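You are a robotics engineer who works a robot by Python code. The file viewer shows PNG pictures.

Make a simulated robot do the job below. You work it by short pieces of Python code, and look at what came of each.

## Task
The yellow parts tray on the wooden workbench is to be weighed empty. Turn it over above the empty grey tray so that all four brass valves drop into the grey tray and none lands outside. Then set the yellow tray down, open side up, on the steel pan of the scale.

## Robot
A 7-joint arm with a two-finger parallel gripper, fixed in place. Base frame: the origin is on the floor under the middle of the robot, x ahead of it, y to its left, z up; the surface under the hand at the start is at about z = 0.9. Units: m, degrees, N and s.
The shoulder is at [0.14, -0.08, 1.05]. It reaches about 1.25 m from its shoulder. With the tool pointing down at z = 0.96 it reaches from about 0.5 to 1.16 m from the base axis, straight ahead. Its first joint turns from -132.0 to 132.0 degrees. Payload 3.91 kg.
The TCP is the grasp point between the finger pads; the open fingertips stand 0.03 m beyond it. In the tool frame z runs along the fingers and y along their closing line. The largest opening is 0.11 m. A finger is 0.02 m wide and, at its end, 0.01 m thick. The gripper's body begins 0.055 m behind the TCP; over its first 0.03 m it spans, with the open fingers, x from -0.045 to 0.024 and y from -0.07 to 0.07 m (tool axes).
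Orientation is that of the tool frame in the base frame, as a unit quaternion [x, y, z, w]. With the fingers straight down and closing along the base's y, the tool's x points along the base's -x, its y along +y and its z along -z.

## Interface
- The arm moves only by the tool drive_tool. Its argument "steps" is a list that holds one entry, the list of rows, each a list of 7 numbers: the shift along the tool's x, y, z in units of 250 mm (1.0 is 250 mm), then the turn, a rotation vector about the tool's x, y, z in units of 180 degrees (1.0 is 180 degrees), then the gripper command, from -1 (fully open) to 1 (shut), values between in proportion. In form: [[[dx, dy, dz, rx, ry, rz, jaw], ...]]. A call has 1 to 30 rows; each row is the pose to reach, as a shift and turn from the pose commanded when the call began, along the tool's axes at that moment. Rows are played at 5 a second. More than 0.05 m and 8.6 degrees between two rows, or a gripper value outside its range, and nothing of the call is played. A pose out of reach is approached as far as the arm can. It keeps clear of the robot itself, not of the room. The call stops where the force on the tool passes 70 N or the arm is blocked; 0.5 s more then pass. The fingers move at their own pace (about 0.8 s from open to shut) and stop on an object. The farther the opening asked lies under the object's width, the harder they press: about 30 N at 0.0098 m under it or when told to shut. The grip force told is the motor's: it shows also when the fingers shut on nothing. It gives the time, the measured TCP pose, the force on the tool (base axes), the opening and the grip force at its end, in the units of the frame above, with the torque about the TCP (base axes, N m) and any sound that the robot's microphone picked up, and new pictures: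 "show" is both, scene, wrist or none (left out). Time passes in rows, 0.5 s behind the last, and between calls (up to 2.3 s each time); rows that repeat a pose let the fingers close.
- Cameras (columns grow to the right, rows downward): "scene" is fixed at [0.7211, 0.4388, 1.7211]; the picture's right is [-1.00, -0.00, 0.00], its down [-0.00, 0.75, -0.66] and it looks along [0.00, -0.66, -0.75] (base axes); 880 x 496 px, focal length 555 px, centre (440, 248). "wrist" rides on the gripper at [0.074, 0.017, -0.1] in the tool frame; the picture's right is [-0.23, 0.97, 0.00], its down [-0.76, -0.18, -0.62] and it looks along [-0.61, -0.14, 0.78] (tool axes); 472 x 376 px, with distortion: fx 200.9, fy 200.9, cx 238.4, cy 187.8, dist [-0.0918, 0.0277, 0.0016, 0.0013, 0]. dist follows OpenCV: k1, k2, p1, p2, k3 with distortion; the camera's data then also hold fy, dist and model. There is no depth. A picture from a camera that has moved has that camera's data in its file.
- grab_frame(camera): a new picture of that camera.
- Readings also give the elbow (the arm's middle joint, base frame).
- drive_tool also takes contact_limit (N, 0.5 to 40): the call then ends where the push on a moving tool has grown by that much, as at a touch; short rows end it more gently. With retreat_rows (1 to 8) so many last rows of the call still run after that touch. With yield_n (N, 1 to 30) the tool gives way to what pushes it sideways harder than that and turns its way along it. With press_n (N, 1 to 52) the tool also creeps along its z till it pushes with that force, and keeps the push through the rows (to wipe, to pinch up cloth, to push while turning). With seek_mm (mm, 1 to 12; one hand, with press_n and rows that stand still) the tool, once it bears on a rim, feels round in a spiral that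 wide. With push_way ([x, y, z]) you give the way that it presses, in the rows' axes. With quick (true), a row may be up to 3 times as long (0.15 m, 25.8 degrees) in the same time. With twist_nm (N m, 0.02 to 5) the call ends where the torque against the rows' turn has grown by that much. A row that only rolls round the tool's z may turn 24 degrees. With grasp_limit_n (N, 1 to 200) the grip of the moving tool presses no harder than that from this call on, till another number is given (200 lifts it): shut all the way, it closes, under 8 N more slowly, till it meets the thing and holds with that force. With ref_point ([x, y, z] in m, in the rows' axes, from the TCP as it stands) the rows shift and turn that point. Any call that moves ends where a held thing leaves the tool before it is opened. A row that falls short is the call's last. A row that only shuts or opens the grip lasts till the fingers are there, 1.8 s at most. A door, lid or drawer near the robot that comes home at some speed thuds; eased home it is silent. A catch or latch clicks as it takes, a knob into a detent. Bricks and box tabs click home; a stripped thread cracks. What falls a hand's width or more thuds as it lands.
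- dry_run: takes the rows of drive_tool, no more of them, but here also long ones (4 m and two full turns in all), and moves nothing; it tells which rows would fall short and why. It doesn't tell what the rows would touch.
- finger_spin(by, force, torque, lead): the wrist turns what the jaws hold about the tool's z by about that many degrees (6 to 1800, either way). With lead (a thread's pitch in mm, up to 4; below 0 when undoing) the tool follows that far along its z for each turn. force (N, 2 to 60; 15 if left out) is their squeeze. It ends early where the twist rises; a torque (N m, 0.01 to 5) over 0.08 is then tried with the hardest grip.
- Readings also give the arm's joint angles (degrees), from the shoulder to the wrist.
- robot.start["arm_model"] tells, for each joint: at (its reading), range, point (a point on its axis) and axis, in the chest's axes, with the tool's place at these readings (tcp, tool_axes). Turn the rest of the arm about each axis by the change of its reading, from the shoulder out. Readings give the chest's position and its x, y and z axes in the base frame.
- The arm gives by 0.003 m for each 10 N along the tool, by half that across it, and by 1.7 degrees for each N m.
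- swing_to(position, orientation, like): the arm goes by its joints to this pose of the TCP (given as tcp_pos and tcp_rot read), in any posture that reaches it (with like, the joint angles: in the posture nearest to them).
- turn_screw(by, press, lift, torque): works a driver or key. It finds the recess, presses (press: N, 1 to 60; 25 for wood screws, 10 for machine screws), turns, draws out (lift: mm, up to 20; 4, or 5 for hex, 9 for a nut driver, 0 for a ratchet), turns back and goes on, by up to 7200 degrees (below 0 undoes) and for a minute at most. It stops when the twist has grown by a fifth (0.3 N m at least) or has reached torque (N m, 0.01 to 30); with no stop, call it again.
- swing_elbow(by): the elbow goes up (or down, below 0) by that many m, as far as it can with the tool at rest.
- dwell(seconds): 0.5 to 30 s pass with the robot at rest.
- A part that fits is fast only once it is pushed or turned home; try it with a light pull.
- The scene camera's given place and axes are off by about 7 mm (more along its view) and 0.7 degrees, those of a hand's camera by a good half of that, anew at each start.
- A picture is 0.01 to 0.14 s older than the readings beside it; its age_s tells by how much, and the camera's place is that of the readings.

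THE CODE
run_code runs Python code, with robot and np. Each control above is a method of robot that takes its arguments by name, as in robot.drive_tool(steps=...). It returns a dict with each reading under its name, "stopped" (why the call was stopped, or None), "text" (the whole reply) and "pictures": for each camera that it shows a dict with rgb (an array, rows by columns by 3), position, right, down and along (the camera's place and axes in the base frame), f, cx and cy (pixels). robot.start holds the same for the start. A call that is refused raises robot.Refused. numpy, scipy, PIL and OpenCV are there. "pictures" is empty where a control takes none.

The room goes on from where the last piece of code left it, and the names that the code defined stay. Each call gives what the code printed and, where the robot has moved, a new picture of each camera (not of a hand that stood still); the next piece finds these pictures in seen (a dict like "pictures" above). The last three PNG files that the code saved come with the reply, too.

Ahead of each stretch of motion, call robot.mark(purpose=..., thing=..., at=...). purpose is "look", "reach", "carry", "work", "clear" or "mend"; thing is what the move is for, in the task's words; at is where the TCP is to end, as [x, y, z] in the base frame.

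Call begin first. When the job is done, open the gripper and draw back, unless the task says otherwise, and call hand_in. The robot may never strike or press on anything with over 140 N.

Request:
begin()

```text
The code runs in /workdir/runs/start0.
time_s: 0.0
tcp_pos: [0.4751, -0.22, 1.2536]
tcp_rot: [0.0, 1.0, 0.0, -0.001]
force: [-0.3, -0.7, -0.3]
torque: [0.04, 0.01, 0.01]
finger_gap: 0.1099
grip_force: 0.1
joint angles: [16.9, -18.1, -4.6, 126.9, -1.5, 71.2, -20.8]
elbow: [0.0194, -0.0481, 1.5734]
chest position: [0.1412, -0.0016, 1.0494]
chest axes: [[1.0, 0.0004, 0.0], [-0.0004, 1.0, 0.0], [0.0, 0.0, 1.0]]
at 0 s; pictures: scene, wrist
```

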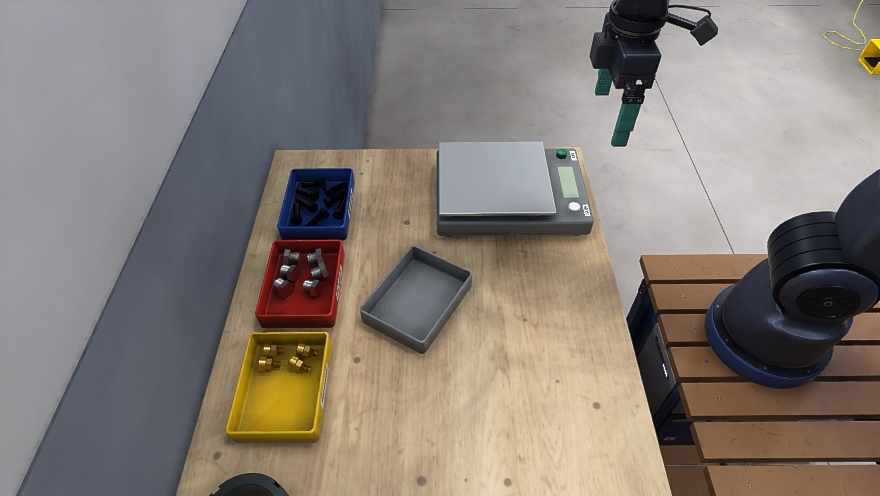

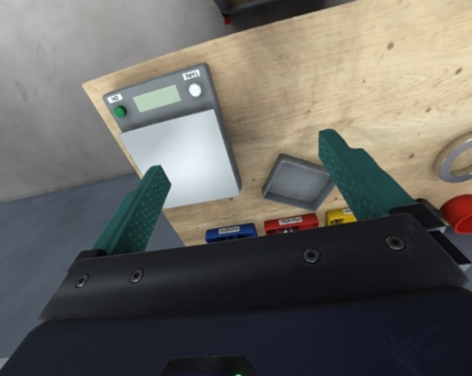

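```python
import numpy as np, cv2
from PIL import Image
s=robot.start
print(s.keys())
print(s['arm_model'])
for k,p in s['pictures'].items():
    print(k,{a:(b if a!='rgb' else b.shape) for a,b in p.items()})
sc=s['pictures']['scene']['rgb']
def crop(rgb,x0,y0,x1,y1,k,name):
    im=Image.fromarray(rgb[y0:y1,x0:x1]).resize(((x1-x0)*k,(y1-y0)*k),Image.BICUBIC); im.save(name)
crop(sc,210,310,350,460,7,'a.png')
crop(sc,345,230,485,365,7,'b.png')
crop(sc,420,125,610,250,6,'c.png')
```

```text
dict_keys(['stopped', 'text', 'time_s', 'tcp_pos', 'tcp_rot', 'force', 'torque', 'finger_gap', 'grip_force', 'joint angles', 'elbow', 'chest position', 'chest axes', 'pictures', 'arm_model'])
{'at': [16.86, -18.14, -4.58, 126.9, -1.51, 71.19, -20.76], 'range': [[-129.0, 129.0], [-84.0, 118.0], [-147.0, 147.0], [2.0, 147.0], [-164.0, 164.0], [-115.0, 115.0], [-172.0, 172.0]], 'point': [[0.0, -0.08, -0.1698], [0.0, -0.08, 0.0002], [-0.0484, -0.0653, 0.1544], [-0.1218, -0.0468, 0.5279], [0.0327, -0.1065, 0.5186], [0.3332, -0.2202, 0.4091], [0.3332, -0.2202, 0.3391]], 'axis': [[0.0, 0.0, -1.0], [0.2901, 0.957, 0.0], [-0.2979, 0.0903, 0.9503], [0.3618, 0.9319, 0.0248], [0.8853, -0.3351, -0.3225], [0.354, 0.9352, -0.0001], [-0.0001, 0.0, -1.0]], 'slides': [False, False, False, False, False, False, False], 'tcp': [0.3332, -0.2202, 0.2041], 'tool_axes': [[-1.0, -0.0004, 0.0001], [-0.0004, 1.0, 0.0], [-0.0001, 0.0, -1.0]]}
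scene {'position': array([0.7211, 0.4388, 1.7211]), 'right': array([-1.e+00, -7.e-04,  0.e+00]), 'down': array([-6.000e-04,  7.513e-01, -6.599e-01]), 'along': array([ 5.000e-04, -6.599e-01, -7.513e-01]), 'f': 554.9, 'cx': 440.0, 'cy': 248.0, 'age_s': 0.062, 'rgb': (496, 880, 3)}
wrist {'position': array([ 0.399 , -0.2027,  1.3541]), 'right': array([ 2.251e-01,  9.743e-01, -9.000e-04]), 'down': array([ 0.7622, -0.1755,  0.6231]), 'along': array([ 0.6069, -0.1409, -0.7821]), 'f': 200.9, 'cx': 238.4, 'cy': 187.8, 'fy': 200.9, 'dist': array([-0.0918,  0.0277,  0.0016,  0.0013,  0.    ]), 'model': 'radial', 'age_s': 0.02, 'rgb': (376, 472, 3)}
at 0 s; pictures: a.png, b.png, c.png
```

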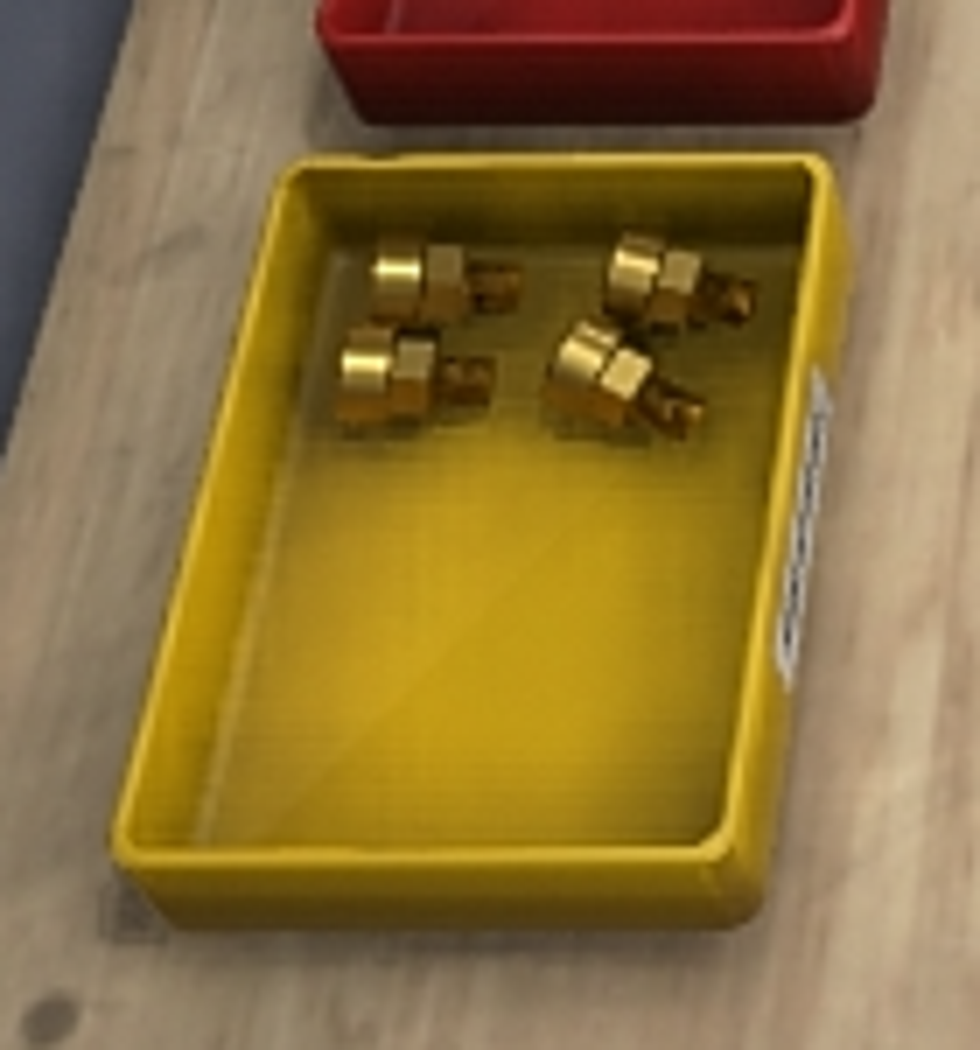

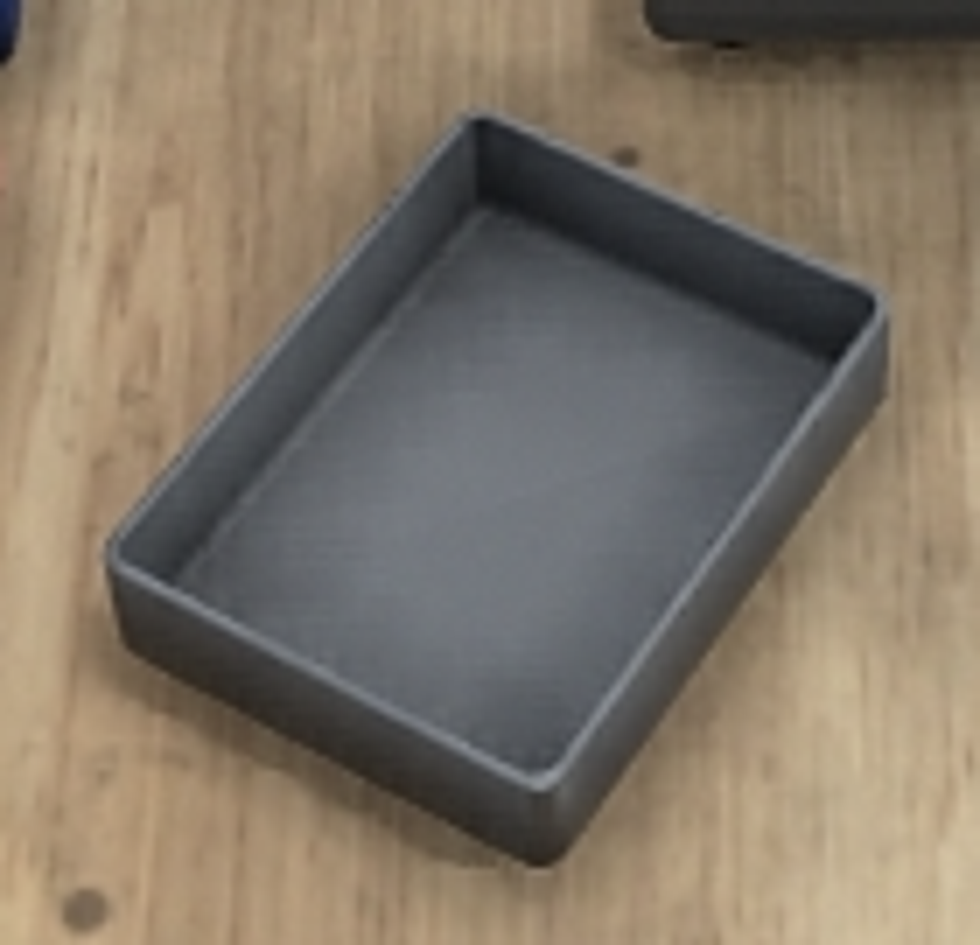

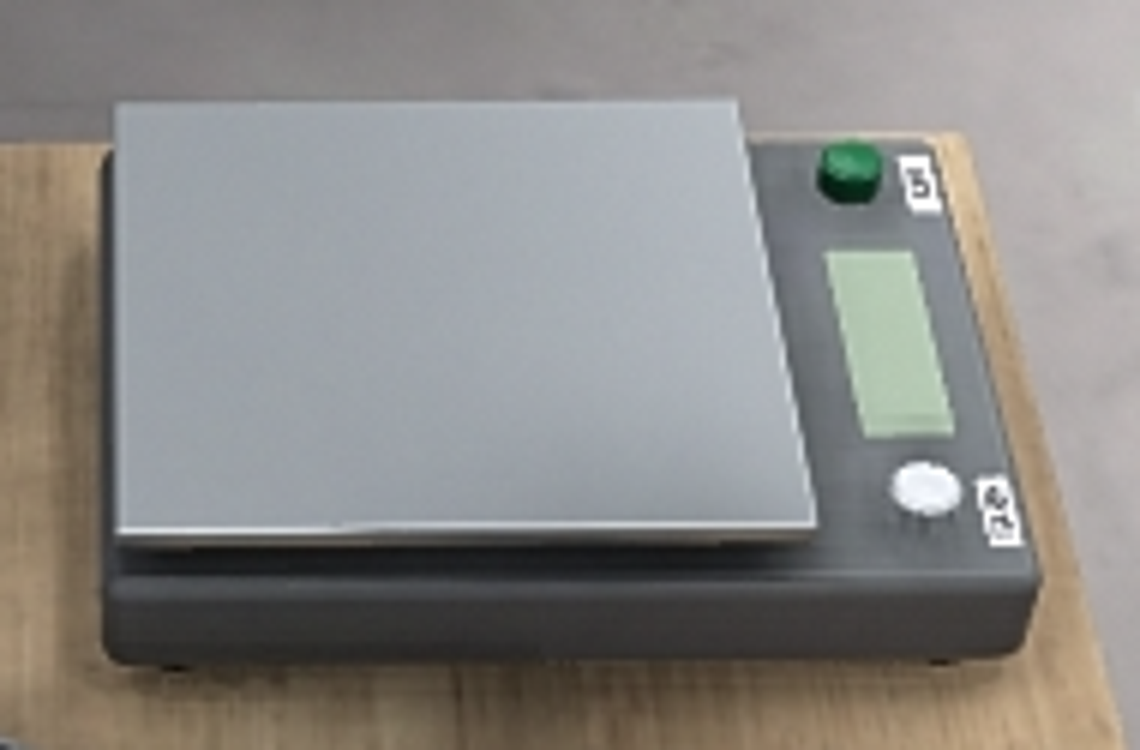

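```python
wr=s['pictures']['wrist']['rgb']
crop(wr,70,40,270,230,6,'a.png')
crop(wr,190,130,380,250,7,'b.png')
S0=s['pictures']['scene']; W0=s['pictures']['wrist']
def ray(c,u,v):
    if 'dist' in c:
        K=np.array([[c['f'],0,c['cx']],[0,c['fy'],c['cy']],[0,0,1]])
        x,y=cv2.undistortPointsIter(np.array([[[u,v]]],float),K,np.array(c['dist']),None,None,(3,100,1e-9))[0,0]
    else:
        x=(u-c['cx'])/c['f']; y=(v-c['cy'])/c['f']
    d=x*np.array(c['right'])+y*np.array(c['down'])+np.array(c['along'])
    return np.array(c['position']),d/np.linalg.norm(d)
def onz(c,u,v,z):
    o,d=ray(c,u,v); return o+d*(z-o[2])/d[2]
def proj(c,P):
    P=np.atleast_2d(P)-c['position']
    x=P@c['right']/(P@c['along']); y=P@c['down']/(P@c['along'])
    if 'dist' in c:
        k1,k2,p1,p2,k3=c['dist']; r2=x*x+y*y; g=1+k1*r2+k2*r2*r2
        x,y=x*g+2*p1*x*y+p2*(r2+2*x*x), y*g+p1*(r2+2*y*y)+2*p2*x*y
    return np.stack([c['cx']+c['f']*x,c['cy']+c['f']*y],1)
def tri(*obs):
    A=np.zeros((3,3));b=np.zeros(3);R=[]
    for c,u,v in obs:
        o,d=ray(c,u,v);M=np.eye(3)-np.outer(d,d);A+=M;b+=M@o;R.append((M,o))
    p=np.linalg.solve(A,b)
    return p,[np.linalg.norm(M@(p-o)) for M,o in R]
np.set_printoptions(precision=4,suppress=True,linewidth=150)
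for z in (0.9,0.94):
  print(z)
  for u,v in [(285,158),(828,155),(735,858),(110,858),(170,930),(755,925)]:
    print(onz(S0,210+u/7,310+v/7,z))
  print()
  for u,v in [(475,108),(890,298),(545,790),(103,555),(545,868),(125,648),(888,395)]:
    print(onz(S0,345+u/7,230+v/7,z))
```

```text
0.9
[ 1.0503 -0.0867  0.9   ]
[ 0.9157 -0.0876  0.9   ]
[0.9119 0.0922 0.9   ]
[1.048  0.0922 0.9   ]
[1.031  0.1082 0.9   ]
[0.9054 0.107  0.9   ]

[ 0.7753 -0.2891  0.9   ]
[ 0.6607 -0.2205  0.9   ]
[ 0.7508 -0.0662  0.9   ]
[ 0.8657 -0.1359  0.9   ]
[ 0.7504 -0.0445  0.9   ]
[ 0.8574 -0.1075  0.9   ]
[ 0.6624 -0.1875  0.9   ]
0.94
[ 1.0343 -0.0611  0.94  ]
[ 0.9062 -0.062   0.94  ]
[0.9026 0.109  0.94  ]
[1.0321 0.1091 0.94  ]
[1.0159 0.1243 0.94  ]
[0.8964 0.1232 0.94  ]

[ 0.7727 -0.2537  0.94  ]
[ 0.6636 -0.1883  0.94  ]
[ 0.7494 -0.0416  0.94  ]
[ 0.8586 -0.1079  0.94  ]
[ 0.7489 -0.0209  0.94  ]
[ 0.8508 -0.0809  0.94  ]
[ 0.6653 -0.157   0.94  ]
at 0 s; pictures: a.png, b.png
```

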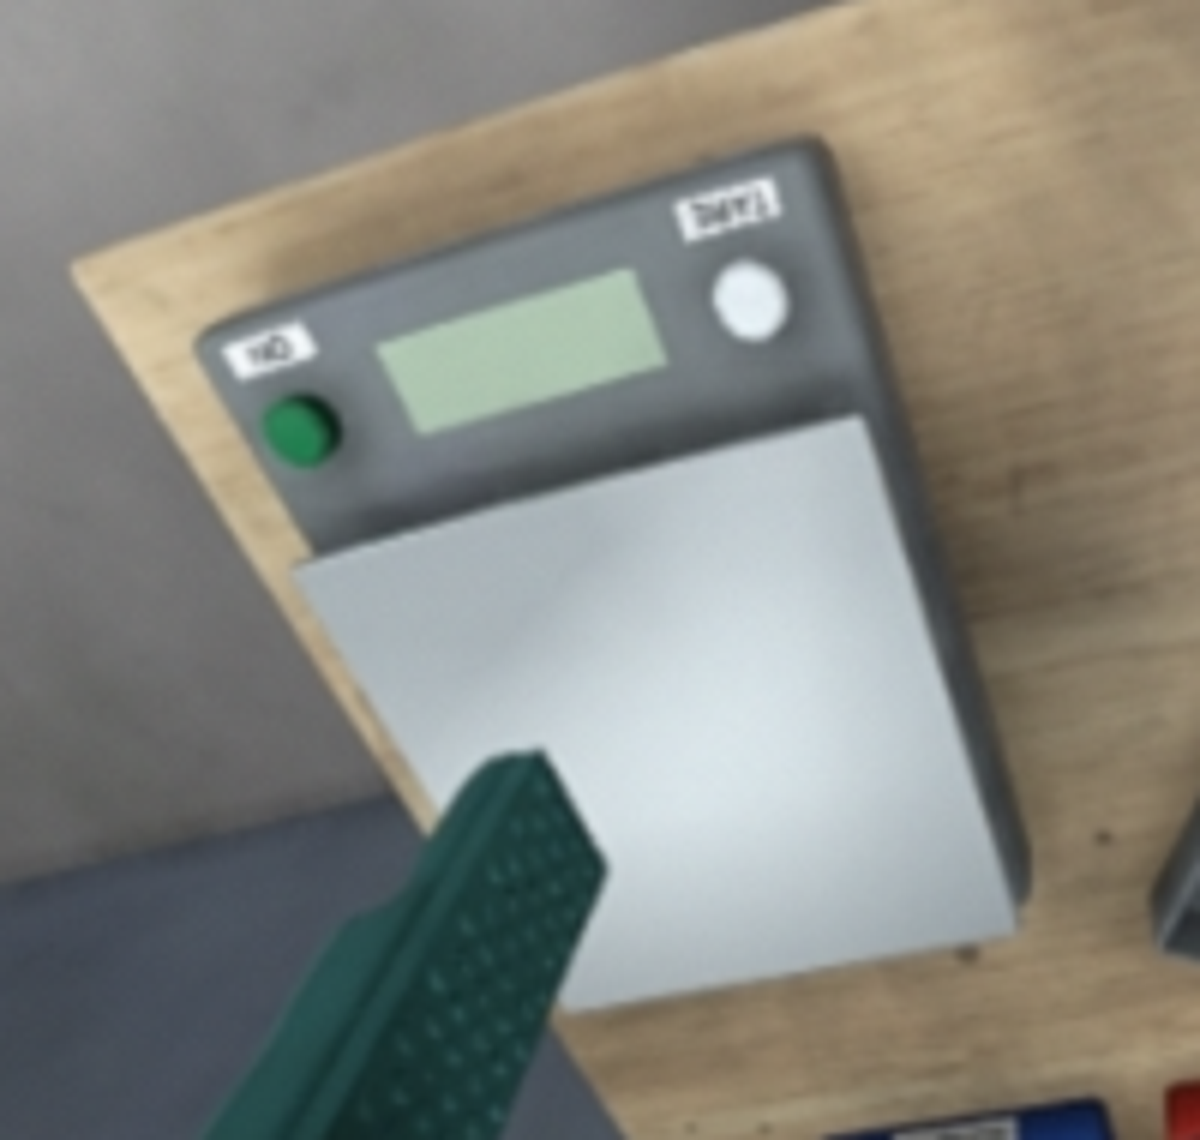

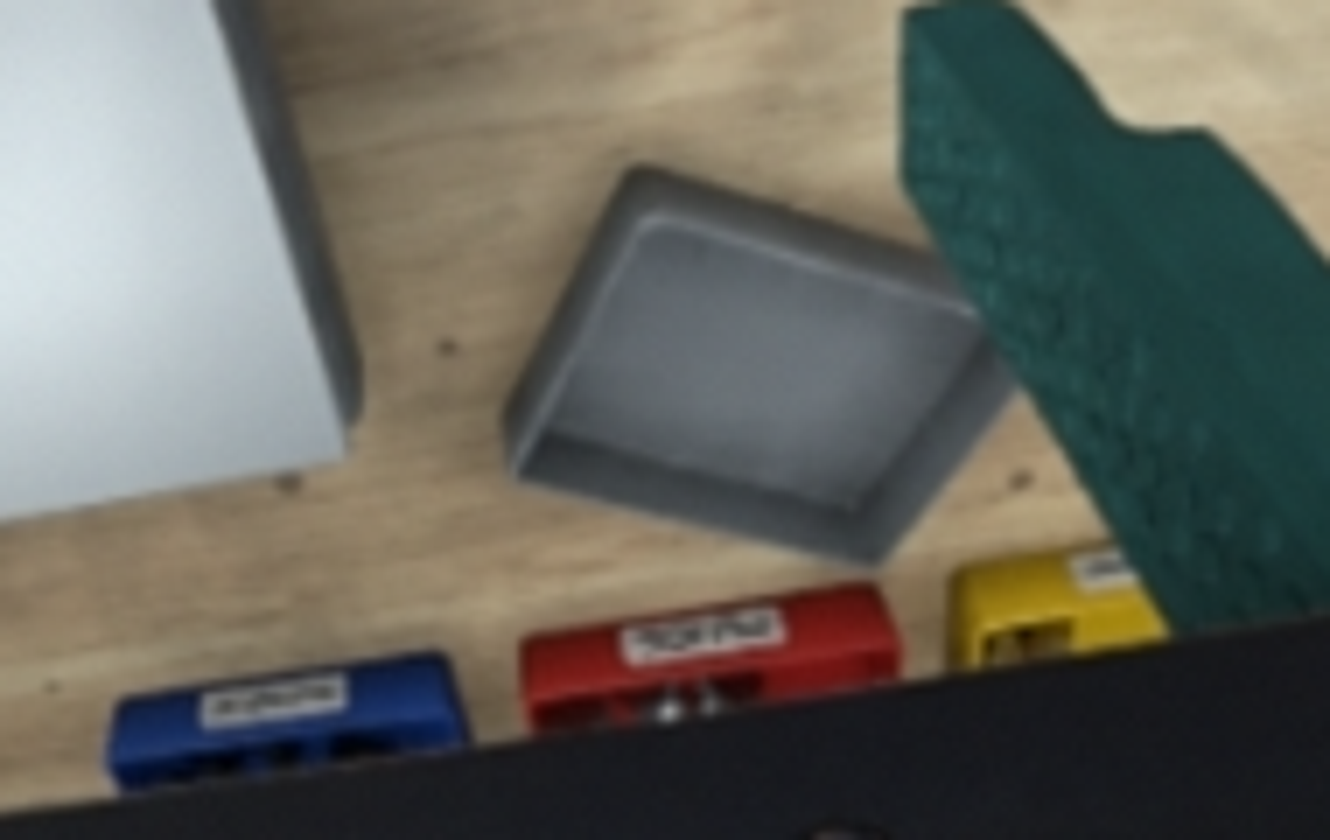

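```python
Sa=lambda u,v:(S0,210+u/7,310+v/7)
Sb=lambda u,v:(S0,345+u/7,230+v/7)
Sc=lambda u,v:(S0,420+u/6,125+v/6)
Wa=lambda u,v:(W0,70+u/6,40+v/6)
Wb=lambda u,v:(W0,190+u/7,130+v/7)
pairs={
'pan near-robot -y':(Sc(737,100),Wa(293,570)),
'pan near-robot +y':(Sc(817,524),Wa(862,415)),
'pan far +y':(Sc(118,528),Wa(1018,932)),
'pan far -y':(Sc(115,103),Wa(570,1012)),
'table corner':(Sc(960,130),Wa(70,265)),
'disp1':(Sc(825,252),Wa(420,437)),
'disp2':(Sc(912,251),Wa(376,345)),
'disp3':(Sc(955,436),Wa(632,268)),
'disp4':(Sc(866,437),Wa(668,362)),
'knot1':(Sb(625,157),Wb(447,347)),
'knot2':(Sb(85,910),Wb(1020,480)),
'grey top':(Sb(477,114),Wb(515,472)),
'grey right':(Sb(882,300),Wb(648,217)),
'grey left':(Sb(110,555),Wb(877,567)),
}
for k,v in pairs.items(): print(k,*tri(*v))
```

```text
pan near-robot -y [ 0.5034 -0.4731  1.0004] [np.float64(0.011620131036787242), np.float64(0.011620131036787001)]
pan near-robot +y [ 0.5019 -0.2749  0.9989] [np.float64(0.00934375356767658), np.float64(0.009343753567676475)]
pan far +y [ 0.7163 -0.278   0.9895] [np.float64(0.010622584531883425), np.float64(0.0106225845318835)]
pan far -y [ 0.7188 -0.4815  0.9896] [np.float64(0.01269128739750437), np.float64(0.01269128739750444)]
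table corner [ 0.4061 -0.5233  0.9489] [np.float64(0.012707836469444922), np.float64(0.01270783646944491)]
disp1 [ 0.478  -0.4164  0.984 ] [np.float64(0.010005958520786189), np.float64(0.010005958520786272)]
disp2 [ 0.4492 -0.4137  0.9873] [np.float64(0.010178877633567491), np.float64(0.010178877633567512)]
disp3 [ 0.4487 -0.3288  0.9855] [np.float64(0.008740005448252177), np.float64(0.008740005448252)]
disp4 [ 0.4765 -0.33    0.9831] [np.float64(0.009070376668123244), np.float64(0.009070376668123353)]
knot1 [ 0.7258 -0.2404  0.9231] [np.float64(0.010319475086272309), np.float64(0.010319475086272442)]
knot2 [ 0.8499 -0.0142  0.9196] [np.float64(0.008966505431964332), np.float64(0.008966505431964018)]
grey top [ 0.764  -0.2235  0.9585] [np.float64(0.010867393158820862), np.float64(0.010867393158820902)]
grey right [ 0.6605 -0.163   0.9602] [np.float64(0.009550530117495884), np.float64(0.009550530117495952)]
grey left [ 0.847  -0.0862  0.9583] [np.float64(0.00941772547241755), np.float64(0.009417725472417393)]
at 0 s; pictures: none, as the robot has not moved
```

```python
from scipy.spatial.transform import Rotation as Rot
from PIL import ImageDraw
def pose(r): return np.array(r['tcp_pos']),Rot.from_quat(r['tcp_rot']).as_matrix()
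p0,R0=pose(s)
def overlay(c,box,k,pts,name,lines=()):
    x0,y0,x1,y1=box
    im=Image.fromarray(c['rgb'][y0:y1,x0:x1]).resize(((x1-x0)*k,(y1-y0)*k),Image.BICUBIC);d=ImageDraw.Draw(im)
    if len(pts):
      for u,v in proj(c,np.array(pts)):
        U,V=(u-x0)*k,(v-y0)*k; d.ellipse([U-3,V-3,U+3,V+3],fill='red')
    for L in lines:
        q=(proj(c,np.array(L))-[x0,y0])*k; d.line([tuple(a) for a in q],fill='magenta',width=1)
    im.save(name)
tp=[[sx*0.01,sy*y,0.03] for sx in(-1,1) for sy in(-1,1) for y in (0.055,0.065)]+[[0.074,0.017,-0.1],[0,0,-0.135]]+[[x,y,-0.055] for x in(-0.045,0.024) for y in(-0.07,0.07)]
P=[p0+R0@np.array(t) for t in tp]
fr=[robot.grab_frame(camera='scene') for i in range(6)]
print(fr[0].keys())
avg=np.mean([f['pictures']['scene']['rgb'].astype(float) for f in fr],0)
S0a=dict(S0);S0a['rgb']=(255*(avg/255)**0.7).astype(np.uint8)
overlay(S0a,(575,0,735,160),7,P,'a.png')
overlay(W0,(0,0,472,376),3,P[:8]+P[10:],'b.png')
print(fr[-1].get('time_s'))
```

```text
dict_keys(['stopped', 'text', 'taken', 'pictures'])
None
at 0 s; pictures: a.png, b.png
```

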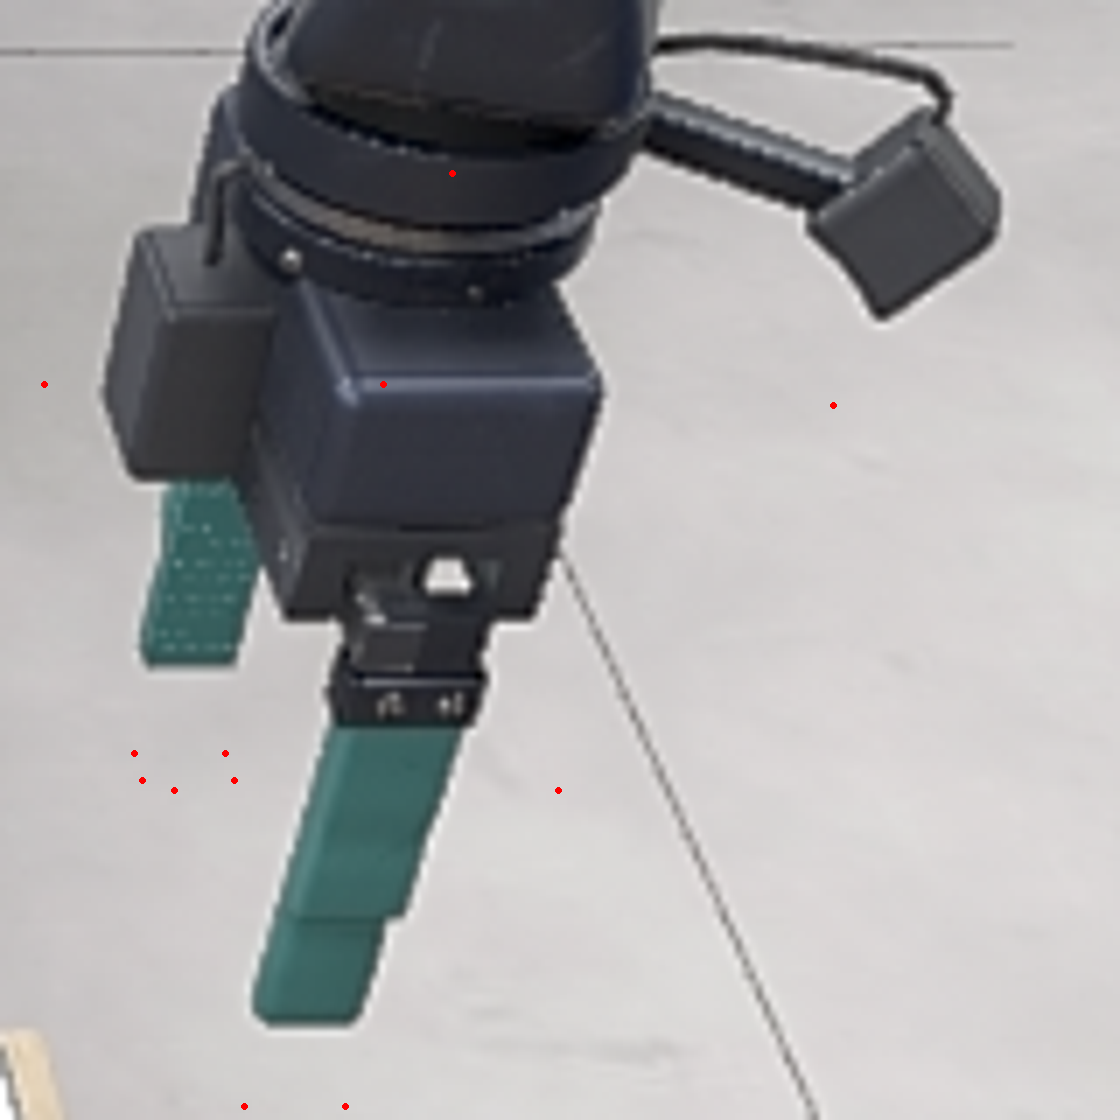

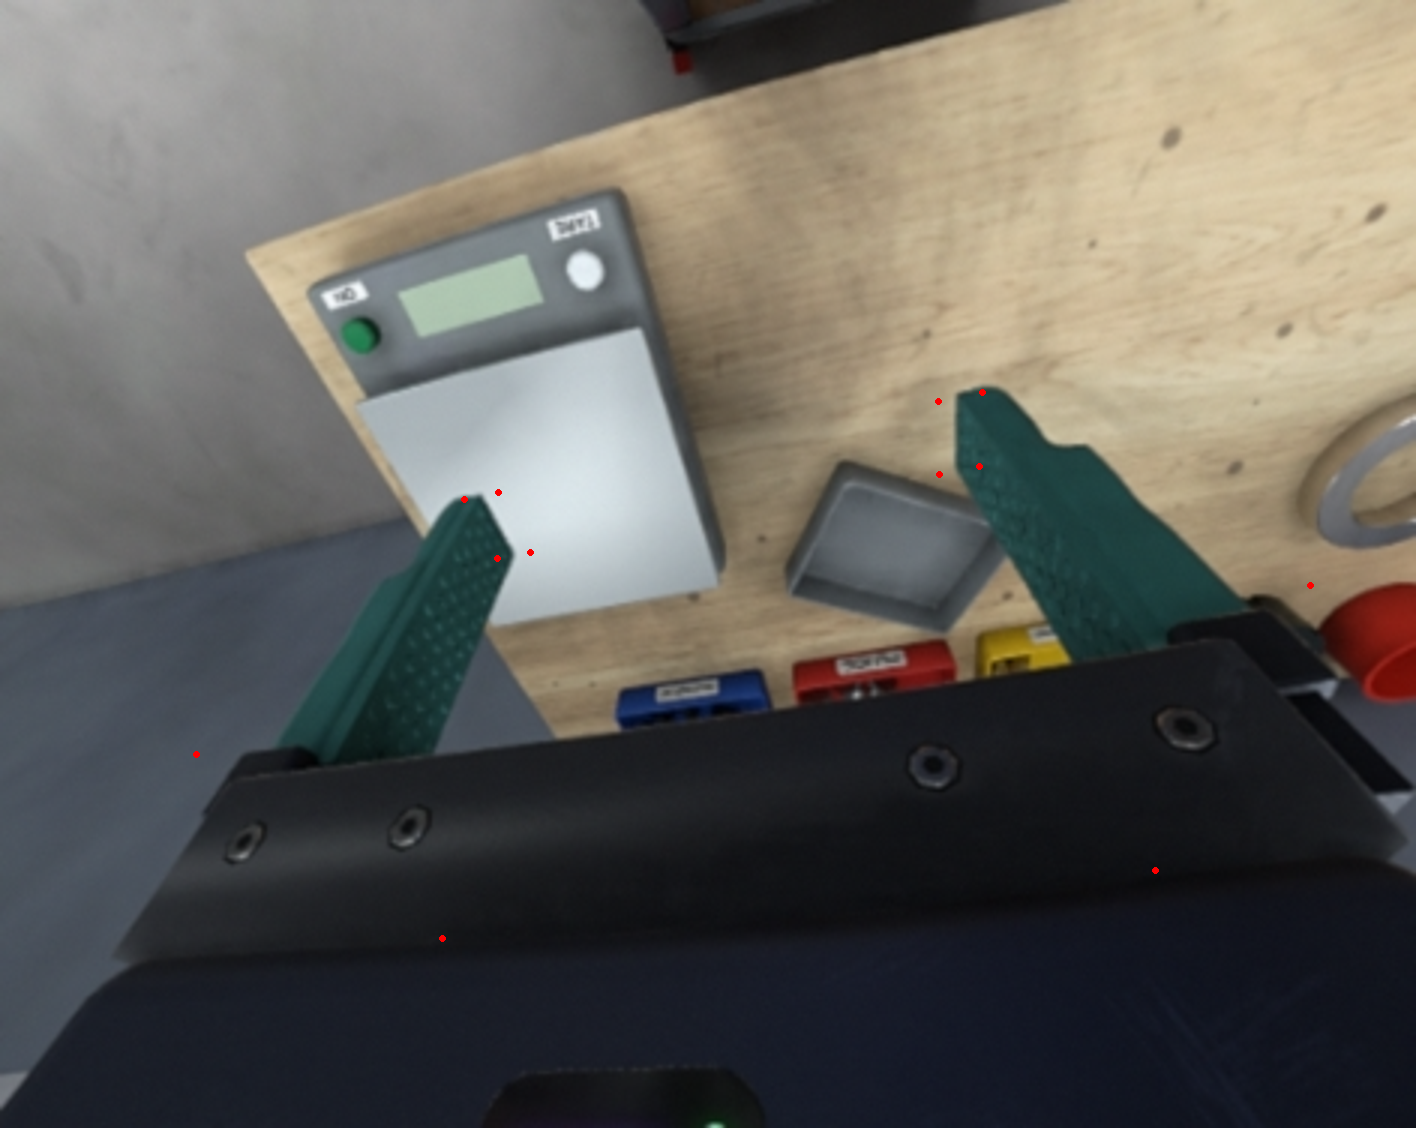

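```python
frw=[robot.grab_frame(camera='wrist') for i in range(6)]
W0a=dict(W0);W0a['rgb']=np.mean([f['pictures']['wrist']['rgb'].astype(float) for f in frw],0).astype(np.uint8)
S0b=dict(S0);S0b['rgb']=avg.astype(np.uint8)
def blob(c,u,v,r=4):
    g=cv2.cvtColor(c['rgb'],cv2.COLOR_RGB2GRAY).astype(np.float32)
    d=cv2.GaussianBlur(g,(0,0),4)-cv2.GaussianBlur(g,(0,0),1.2)
    u,v=int(u),int(v);w=d[v-r:v+r+1,u-r:u+r+1];j,i=np.unravel_index(w.argmax(),w.shape);u+=i-r;v+=j-r
    w=np.clip(d[v-4:v+5,u-4:u+5]-0.5*d[v,u],0,None);Y,X=np.mgrid[v-4:v+5,u-4:u+5]
    return (w*X).sum()/w.sum()+.5,(w*Y).sum()/w.sum()+.5,d[v,u]
kw=[(1171,137),(1285,330),(1234,467),(1092,244),(926,334),(762,539),(1007,596),(694,597),(591,684)]
kw=[blob(W0a,u/3,v/3,2) for u,v in kw]
P=[onz(W0,u,v,0.91) for u,v,_ in kw]
print(np.array(kw),np.array(P),proj(S0,np.array(P)))
overlay(S0b,(170,130,690,496),3,P,'a.png')
```

```text
[[390.4877  46.0571  39.5677]
 [428.1811 110.1222  34.6249]
 [411.7033 156.0773  30.0115]
 [364.2165  81.3724  17.8881]
 [308.4435 111.8894  20.9461]
 [253.8934 179.7808  10.7508]
 [335.647  198.9208  15.9285]
 [231.1943 199.3167  28.6269]
 [196.3741 231.8131   2.1042]] [[ 0.4729  0.0747  0.91  ]
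 [ 0.619   0.1887  0.91  ]
 [ 0.7409  0.1866  0.91  ]
 [ 0.5277  0.0331  0.91  ]
 [ 0.569  -0.0836  0.91  ]
 [ 0.7258 -0.235   0.91  ]
 [ 0.8509 -0.0067  0.91  ]
 [ 0.7813 -0.3133  0.91  ]
 [ 0.9005 -0.4682  0.91  ]] [[602.3151 419.0421]
 [513.2613 496.9431]
 [425.9538 495.3211]
 [562.5568 393.8723]
 [528.6931 331.1069]
 [437.7967 263.2726]
 [360.4934 371.1202]
 [410.0409 233.011 ]
 [357.8898 180.7967]]
at 0 s; pictures: a.png
```

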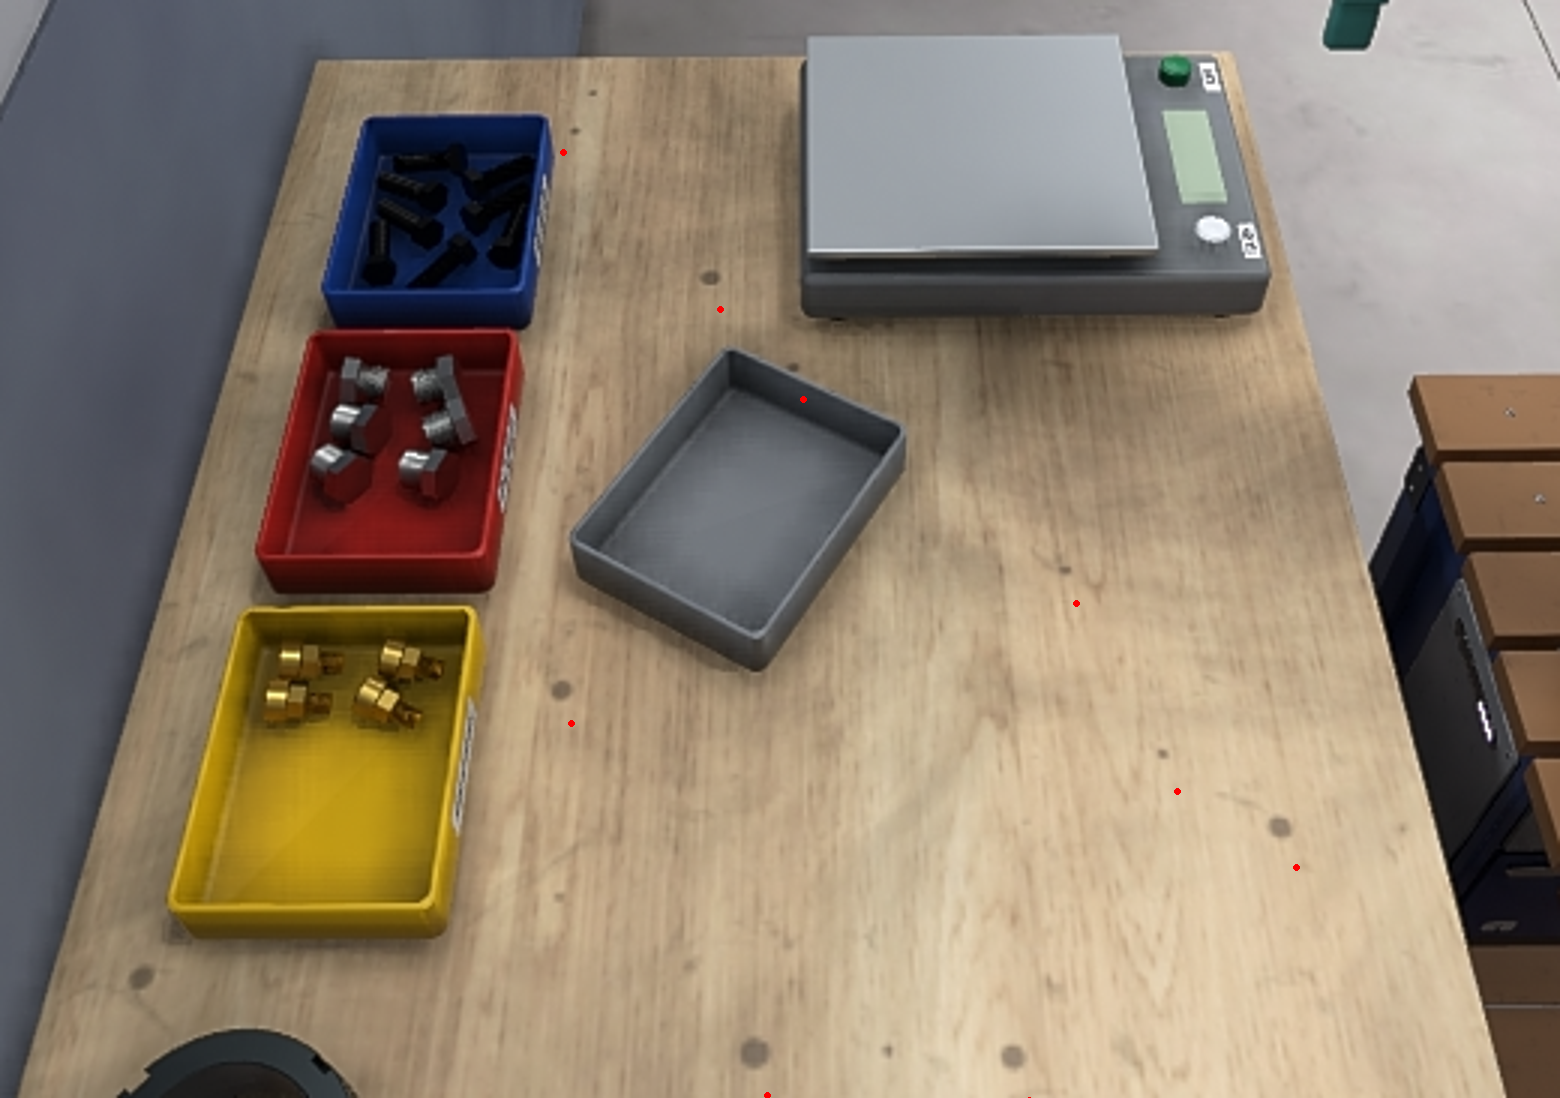

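```python
from scipy.optimize import least_squares
ks=[(1280,827),(1013,1056),(754,1053),(1162,754),(1065,570),(793,367),(561,690),(710,277)]
ks=[blob(S0b,170+u/3,130+v/3,1) for u,v in ks]; ks[5]=(170+793/3,130+367/3,0)
print(np.array(ks))
def adj(c,e):
    M=np.stack([c['right'],c['down'],c['along']],1); U,_,Vt=np.linalg.svd(M);M=U@Vt
    M2=M@Rot.from_rotvec(e[3:]).as_matrix(); d=dict(c); d['position']=np.array(c['position'])+M@e[:3]
    d['right'],d['down'],d['along']=M2.T; return d
# points: (level name, [(cam,u,v,sigma)])
pts=[('table',[(S0,*ks[i][:2],.4),(W0,*kw[i][:2],.4)]) for i in range(8)]
lv={'pan':'pan','tab':'table','dis':'disp','gre':'rim'}
for k,v in pairs.items():
    if k[:3] in lv: pts.append((lv[k[:3]],[(*o,.6 if k[:3]!='gre' else 1.0) for o in v]))
Sh=lambda u,v:(S0,575+u/7,v/7)
# finger tip obs: (pose, cam,u,v, sx, sy, outer)
fobs=[((p0,R0),*Sh(141,667),-1,-1,0),((p0,R0),*Sh(236,667),1,-1,0),((p0,R0),*Sh(250,1022),-1,1,1),((p0,R0),*Sh(359,1022),1,1,1),
((p0,R0),W0,482/3,495/3,1,-1,0),((p0,R0),W0,514/3,553/3,-1,-1,0),((p0,R0),W0,956/3,394/3,1,1,0),((p0,R0),W0,956/3,467/3,-1,1,0)]
def solve(pts,fobs,extra=None):
    levels=sorted(set(l for l,_ in pts)); z0={'table':.91,'pan':.98,'disp':.96,'rim':.95,'yrim':.95}
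    x0=[0]*12+[0.03,0.055,0.01,0.008]+[z0[l] for l in levels]
    for l,o in pts: x0+=list(onz(*o[-1][:3],z0[l])[:2])
    n=16+len(levels)
    def f(x):
        cache={}
        def A(c):
            if id(c) not in cache: cache[id(c)]=adj(c,x[6:12] if 'dist' in c else x[:6])
            return cache[id(c)]
        r=list(x[:3]/[.007,.007,.012])+list(x[3:6]/np.radians(.7))+list(x[6:9]/[.004,.004,.007])+list(x[9:12]/np.radians(.4))
        r+=list((x[12:16]-[.03,.055,.01,.008])/[.003,.001,.001,.003])
        for i,(l,o) in enumerate(pts):
            P=np.r_[x[n+2*i:n+2*i+2],x[16+levels.index(l)]]
            for c,u,v,sg in o: r+=list((proj(A(c),P)[0]-[u,v])/sg)
        for (p,R),c,u,v,sx,sy,ou in fobs:
            P=p+R@[sx*x[14],sy*(x[13]+ou*x[15]),x[12]]
            r+=list((proj(A(c),P)[0]-[u,v])/.8)
        return np.array(r)
    res=least_squares(f,x0,x_scale=0.01)
    sd=np.sqrt(np.diag(np.linalg.inv(res.jac.T@res.jac)));x=res.x
    print('cost',2*res.cost,len(res.fun)-len(x),'max',np.abs(res.fun).max())
    print('scene',x[:3],np.degrees(x[3:6]),'wrist',x[6:9],np.degrees(x[9:12]),'finger',x[12:16],sd[12])
    for i,l in enumerate(levels): print(l,x[16+i].round(4),sd[16+i].round(4))
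    return x[:6],x[6:12],dict(zip(levels,x[16:n])),x[n:].reshape(-1,2),res
eS,eW,Z,XY,res=solve(pts,fobs)
print(XY); print(res.fun.round(1))
SC=adj(S0b,eS)
for u,v in [(285,158),(828,155),(728,862),(110,862)]: print(onz(SC,210+u/7,310+v/7,Z['rim']))
for u,v in [(170,930),(755,928)]: print(onz(SC,210+u/7,310+v/7,Z['table']))
```

```text
[[596.7427 405.8208  39.0426]
 [507.5214 482.3879  36.2081]
 [421.2342 481.2159  23.2838]
 [557.5659 381.3492  29.3254]
 [524.8427 319.9546  26.827 ]
 [434.3333 252.3333   0.    ]
 [356.9242 360.2077  36.6784]
 [407.0018 222.6638  33.7146]]
cost 18.018719000555997 52 max 1.541687598600041
scene [0.0034 0.0034 0.0015] [-1.0792 -0.193   0.4153] wrist [ 0.0011 -0.0001  0.008 ] [-0.1625 -0.2488  0.1105] finger [0.0283 0.0557 0.0095 0.0073] 0.002529896163535652
disp 0.9522 0.0049
pan 0.972 0.0045
rim 0.9407 0.005
table 0.9026 0.0051
[[ 0.4802  0.0732]
 [ 0.6273  0.1868]
 [ 0.7496  0.1845]
 [ 0.535   0.0315]
 [ 0.5756 -0.0849]
 [ 0.7329 -0.238 ]
 [ 0.8593 -0.0086]
 [ 0.788  -0.3163]
 [ 0.5057 -0.4799]
 [ 0.5053 -0.2749]
 [ 0.7217 -0.2754]
 [ 0.7224 -0.4802]
 [ 0.4025 -0.5458]
 [ 0.4799 -0.4237]
 [ 0.4497 -0.4234]
 [ 0.4498 -0.3336]
 [ 0.4789 -0.3335]
 [ 0.7707 -0.2207]
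 [ 0.6668 -0.1588]
 [ 0.8552 -0.0826]]
[ 0.5  0.5  0.1 -1.5 -0.3  0.6  0.3 -0.   1.1 -0.4 -0.6  0.3 -0.6  0.7 -0.5 -0.2  0.   0.2 -0.2 -0.   0.2  0.2 -0.2  0.3  0.1  0.1 -0.1  0.3  0.
  0.1 -0.1 -0.  -0.4 -0.5  0.5 -0.5 -0.1  0.1 -0.2 -0.2 -0.1 -0.4  0.5 -0.1 -0.2 -0.4  0.3 -0.6 -0.3  0.2 -0.2 -0.2  0.2  0.1 -0.1  0.2  0.2  0.
  0.1  0.4  0.1  0.4 -0.3  0.4  0.9  0.6 -0.3  1.  -0.4 -0.4  0.2 -0.5 -0.1 -0.1  0.  -0.1 -0.2 -0.2  0.1 -0.2 -0.3 -0.2  0.1 -0.3  0.2  0.2 -0.1
  0.5  0.2 -0.   0.1  0.3  0.   0.2 -0.3 -0.   0.6  0.1 -0.5 -0.1  1.   0.2 -1.  -0.  -0.2 -0.7  0.3  0.3 -0.  -0.2 -0.2  0.7]
[ 1.0306 -0.0389  0.9407]
[ 0.9041 -0.0388  0.9407]
[0.9031 0.1291 0.9407]
[1.03   0.1285 0.9407]
[1.0289 0.128  0.9026]
[0.9044 0.1282 0.9026]
at 0 s; pictures: none, as the robot has not moved
```

```python
AM=s['arm_model'];q0=np.array(AM['at']);AX=np.array(AM['axis']);AX/=np.linalg.norm(AX,axis=1)[:,None];PT=np.array(AM['point']);RG=np.array(AM['range'])
CP=np.array(s['chest position']);CA=np.array(s['chest axes']).T
def fk(q):
    R=np.eye(3);t=np.zeros(3);J=[]
    for i in range(7):
        J.append(CP+CA@(R@PT[i]+t))
        Ri=Rot.from_rotvec(AX[i]*np.radians(q[i]-q0[i])).as_matrix()
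        t=R@(PT[i]-Ri@PT[i])+t;R=R@Ri
    return CP+CA@(R@AM['tcp']+t),CA@R@np.array(AM['tool_axes']).T,np.array(J)
def ik(p,R,qi,j3=None,w=1e-4):
    def f(q):
        a,b,_=fk(q); r=np.r_[(a-p)*10,Rot.from_matrix(b@R.T).as_rotvec()*3,(q-qi)*w]
        return r if j3 is None else np.r_[r,(q[2]-j3)*.01]
    r=least_squares(f,qi);return r.x
Rx=lambda d:Rot.from_euler('x',d,degrees=True).as_matrix()
Ry=lambda d:Rot.from_euler('y',d,degrees=True).as_matrix()
Rz=lambda d:Rot.from_euler('z',d,degrees=True).as_matrix()
a=40
RG0=Ry(90+a)   # tool z forward and down, y along base y
print(RG0)
# tray frame: origin bottom centre
TW,TL,TH=0.128,0.170,0.038
zt=0.902
Yc=np.array([0.9665,0.045,zt]); g=np.array([-0.0055,TL/2-0.0015,0.033])
def tool(pt,Rt,ref=np.zeros(3)): return pt+Rt@(g-ref),Rt@RG0
Gc=np.array([0.761,-0.1207,zt]);gy=-31
path=[('pre',tool(Yc+[-0.05,0,0.08],np.eye(3))),('grasp',tool(Yc,np.eye(3))),('lift',tool(Yc+[-0.02,0,0.07],np.eye(3)))]
lip=np.array([0,-TL/2,TH])
for th in (0,30,60,90,110,125,140,150):
    h=0.05+max(0,TH*np.cos(np.radians(th)))+max(0,th-125)*0.0035
    path.append((th,tool(Gc+Rz(gy)@[0,0.03,h],Rz(gy)@Rx(th),lip)))
Pc=np.array([0.614,-0.3776,0.972])
path.append(('back',tool(Gc+[0,-0.05,0.15],Rz(gy)@Rx(70))))
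for yw in (0,-30,-60,-90): path.append((f'place{yw}',tool(Pc,Rz(yw))))
for j3 in (-30,0,30):
    print('j3',j3);q=np.array([-15,30,j3,100,30,-20,-30.])
    for n,(p,R) in path:
        q=ik(p,R,q,j3);J=fk(q)[2];print(n,q.round(0),'tcp',p.round(3),'wrist',J[5].round(3),'elbow',J[3].round(2))
```

```text
[[-0.6428  0.      0.766 ]
 [ 0.      1.      0.    ]
 [-0.766   0.     -0.6428]]
j3 -30
pre [-43.  32. -30. 112.  18.  -8.   4.] tcp [0.911 0.128 1.015] wrist [0.754 0.129 1.147] elbow [0.39 0.12 1.49]
grasp [-40.  42. -30. 106.  -1. -11.  27.] tcp [0.961 0.128 0.935] wrist [0.804 0.128 1.067] elbow [0.45 0.15 1.42]
lift [-41.  35. -30. 108.   9.  -7.  14.] tcp [0.941 0.128 1.005] wrist [0.784 0.128 1.137] elbow [0.41 0.13 1.47]
0 [-45.  32. -30. 116.  95. -23. -49.] tcp [0.859 0.052 0.985] wrist [0.724 0.133 1.117] elbow [0.39 0.13 1.49]
30 [-40.  21. -30. 124.  37. -18.  22.] tcp [0.848 0.035 1.065] wrist [0.68  0.059 1.179] elbow [0.33 0.05 1.54]
60 [-33.  15. -30. 132.  -6. -37.  77.] tcp [ 0.817 -0.016  1.114] wrist [ 0.624 -0.033  1.18 ] elbow [ 0.3  -0.    1.56]
90 [-22.  18. -30. 140. -16. -69. 105.] tcp [ 0.774 -0.088  1.12 ] wrist [ 0.572 -0.12   1.12 ] elbow [ 0.34 -0.03  1.55]
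110 [-16.  24. -30. 143. -16. -92. 121.] tcp [ 0.744 -0.138  1.112] wrist [ 0.546 -0.163  1.067] elbow [ 0.39 -0.03  1.53]
125 [ -13.   32.  -30.  144.  -10. -108.  136.] tcp [ 0.724 -0.171  1.093] wrist [ 0.534 -0.183  1.017] elbow [ 0.46 -0.03  1.49]
140 [ -12.   32.  -30.  144.   -3. -114.  150.] tcp [ 0.707 -0.2    1.117] wrist [ 0.529 -0.192  1.016] elbow [ 0.46 -0.04  1.49]
150 [ -12.   32.  -30.  144.    4. -117.  161.] tcp [ 0.698 -0.215  1.128] wrist [ 0.529 -0.191  1.014] elbow [ 0.46 -0.04  1.49]
back [-13.   9. -30. 139. -33. -50.  96.] tcp [ 0.755 -0.17   1.142] wrist [ 0.557 -0.195  1.187] elbow [ 0.27 -0.08  1.58]
place0 [  6.  11. -30. 147. -57. -37.  31.] tcp [ 0.608 -0.294  1.005] wrist [ 0.451 -0.294  1.137] elbow [ 0.28 -0.12  1.57]
place-30 [ -7.  13. -30. 144.   4. -25.   6.] tcp [ 0.651 -0.303  1.005] wrist [ 0.515 -0.224  1.137] elbow [ 0.3  -0.08  1.57]
place-60 [-13.  19. -30. 135.  73. -26. -32.] tcp [ 0.684 -0.331  1.005] wrist [ 0.605 -0.195  1.137] elbow [ 0.35 -0.05  1.55]
place-90 [-12.  27. -30. 123. 115. -40. -50.] tcp [ 0.698 -0.372  1.005] wrist [ 0.698 -0.215  1.137] elbow [ 0.42 -0.05  1.52]
j3 0
pre [-19.  28.  -0. 112.  59. -17. -45.] tcp [0.911 0.128 1.015] wrist [0.754 0.129 1.147] elbow [0.42 0.01 1.5 ]
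grasp [-18.  38.   0. 106.  46. -19. -33.] tcp [0.961 0.128 0.935] wrist [0.804 0.129 1.067] elbow [0.49 0.03 1.45]
lift [-18.  31.  -0. 108.  60. -16. -47.] tcp [0.941 0.128 1.005] wrist [0.784 0.129 1.137] elbow [0.44 0.02 1.49]
0 [-20.  29.  -0. 116.  87. -37. -48.] tcp [0.859 0.052 0.985] wrist [0.724 0.133 1.117] elbow [0.42 0.02 1.5 ]
30 [-15.  19.   0. 124.  51. -25.   2.] tcp [0.848 0.035 1.065] wrist [0.68  0.059 1.179] elbow [ 0.35 -0.03  1.55]
60 [ -6.  13.   0. 132.   1. -37.  65.] tcp [ 0.817 -0.016  1.114] wrist [ 0.624 -0.033  1.18 ] elbow [ 0.31 -0.07  1.57]
90 [  5.  16.   0. 140. -15. -67.  96.] tcp [ 0.774 -0.088  1.12 ] wrist [ 0.572 -0.12   1.12 ] elbow [ 0.33 -0.1   1.56]
110 [ 11.  21.   0. 143. -18. -88. 110.] tcp [ 0.744 -0.138  1.112] wrist [ 0.546 -0.163  1.067] elbow [ 0.38 -0.13  1.54]
125 [  15.   28.    0.  144.  -17. -104.  121.] tcp [ 0.724 -0.171  1.093] wrist [ 0.534 -0.183  1.017] elbow [ 0.43 -0.16  1.51]
140 [  16.   28.    0.  144.  -12. -112.  134.] tcp [ 0.707 -0.2    1.117] wrist [ 0.529 -0.192  1.016] elbow [ 0.42 -0.16  1.51]
150 [  16.   28.    0.  144.   -7. -117.  144.] tcp [ 0.698 -0.215  1.128] wrist [ 0.529 -0.191  1.014] elbow [ 0.43 -0.16  1.5 ]
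back [ 15.   8.  -0. 139. -31. -47.  91.] tcp [ 0.755 -0.17   1.142] wrist [ 0.557 -0.195  1.187] elbow [ 0.26 -0.11  1.58]
place0 [ 34.  10.  -0. 147. -54. -33.  25.] tcp [ 0.608 -0.294  1.005] wrist [ 0.451 -0.294  1.137] elbow [ 0.25 -0.16  1.58]
place-30 [ 21.  11.  -0. 144.  16. -26.  -9.] tcp [ 0.651 -0.303  1.005] wrist [ 0.515 -0.224  1.137] elbow [ 0.28 -0.13  1.57]
place-60 [ 14.  17.  -0. 135.  74. -35. -37.] tcp [ 0.684 -0.331  1.005] wrist [ 0.605 -0.195  1.137] elbow [ 0.34 -0.13  1.55]
place-90 [ 14.  24.   0. 123. 106. -51. -44.] tcp [ 0.698 -0.372  1.005] wrist [ 0.698 -0.215  1.137] elbow [ 0.39 -0.14  1.53]
j3 30
pre [  5.  32.  30. 112.  65. -29. -61.] tcp [0.911 0.128 1.015] wrist [0.754 0.129 1.147] elbow [ 0.46 -0.09  1.49]
grasp [  5.  42.  30. 106.  57. -32. -57.] tcp [0.961 0.128 0.935] wrist [0.804 0.129 1.067] elbow [ 0.53 -0.09  1.42]
lift [  5.  35.  30. 108.  66. -29. -64.] tcp [0.941 0.128 1.005] wrist [0.784 0.129 1.137] elbow [ 0.48 -0.09  1.47]
0 [  4.  32.  30. 116.  81. -50. -50.] tcp [0.859 0.052 0.985] wrist [0.724 0.133 1.117] elbow [ 0.46 -0.08  1.49]
30 [ 11.  21.  30. 124.  57. -33. -10.] tcp [0.848 0.035 1.065] wrist [0.68  0.059 1.179] elbow [ 0.37 -0.1   1.54]
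60 [ 21.  15.  30. 132.   8. -37.  54.] tcp [ 0.817 -0.016  1.114] wrist [ 0.624 -0.033  1.18 ] elbow [ 0.31 -0.13  1.56]
90 [ 32.  18.  30. 140. -14. -65.  87.] tcp [ 0.774 -0.088  1.12 ] wrist [ 0.572 -0.12   1.12 ] elbow [ 0.32 -0.17  1.55]
110 [ 39.  24.  30. 143. -20. -84.  99.] tcp [ 0.744 -0.138  1.112] wrist [ 0.546 -0.163  1.067] elbow [ 0.36 -0.22  1.53]
125 [ 42.  32.  30. 144. -23. -99. 106.] tcp [ 0.724 -0.171  1.093] wrist [ 0.534 -0.183  1.017] elbow [ 0.39 -0.28  1.49]
140 [  43.   32.   30.  144.  -21. -108.  119.] tcp [ 0.707 -0.2    1.117] wrist [ 0.529 -0.192  1.016] elbow [ 0.39 -0.28  1.49]
150 [  43.   32.   30.  144.  -17. -114.  128.] tcp [ 0.698 -0.215  1.128] wrist [ 0.529 -0.191  1.014] elbow [ 0.39 -0.28  1.49]
back [ 44.   9.  30. 139. -28. -45.  86.] tcp [ 0.755 -0.17   1.142] wrist [ 0.557 -0.195  1.187] elbow [ 0.25 -0.15  1.58]
place0 [ 63.  11.  30. 147. -49. -28.  18.] tcp [ 0.608 -0.294  1.005] wrist [ 0.451 -0.294  1.137] elbow [ 0.23 -0.2   1.57]
place-30 [ 49.  13.  30. 144.  27. -28. -22.] tcp [ 0.651 -0.303  1.005] wrist [ 0.515 -0.224  1.137] elbow [ 0.26 -0.19  1.57]
place-60 [ 41.  19.  30. 135.  74. -44. -41.] tcp [ 0.684 -0.331  1.005] wrist [ 0.605 -0.195  1.137] elbow [ 0.32 -0.2   1.55]
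place-90 [ 39.  27.  30. 123.  98. -62. -41.] tcp [ 0.698 -0.372  1.005] wrist [ 0.698 -0.215  1.137] elbow [ 0.37 -0.24  1.52]
at 0 s; pictures: none, as the robot has not moved
```

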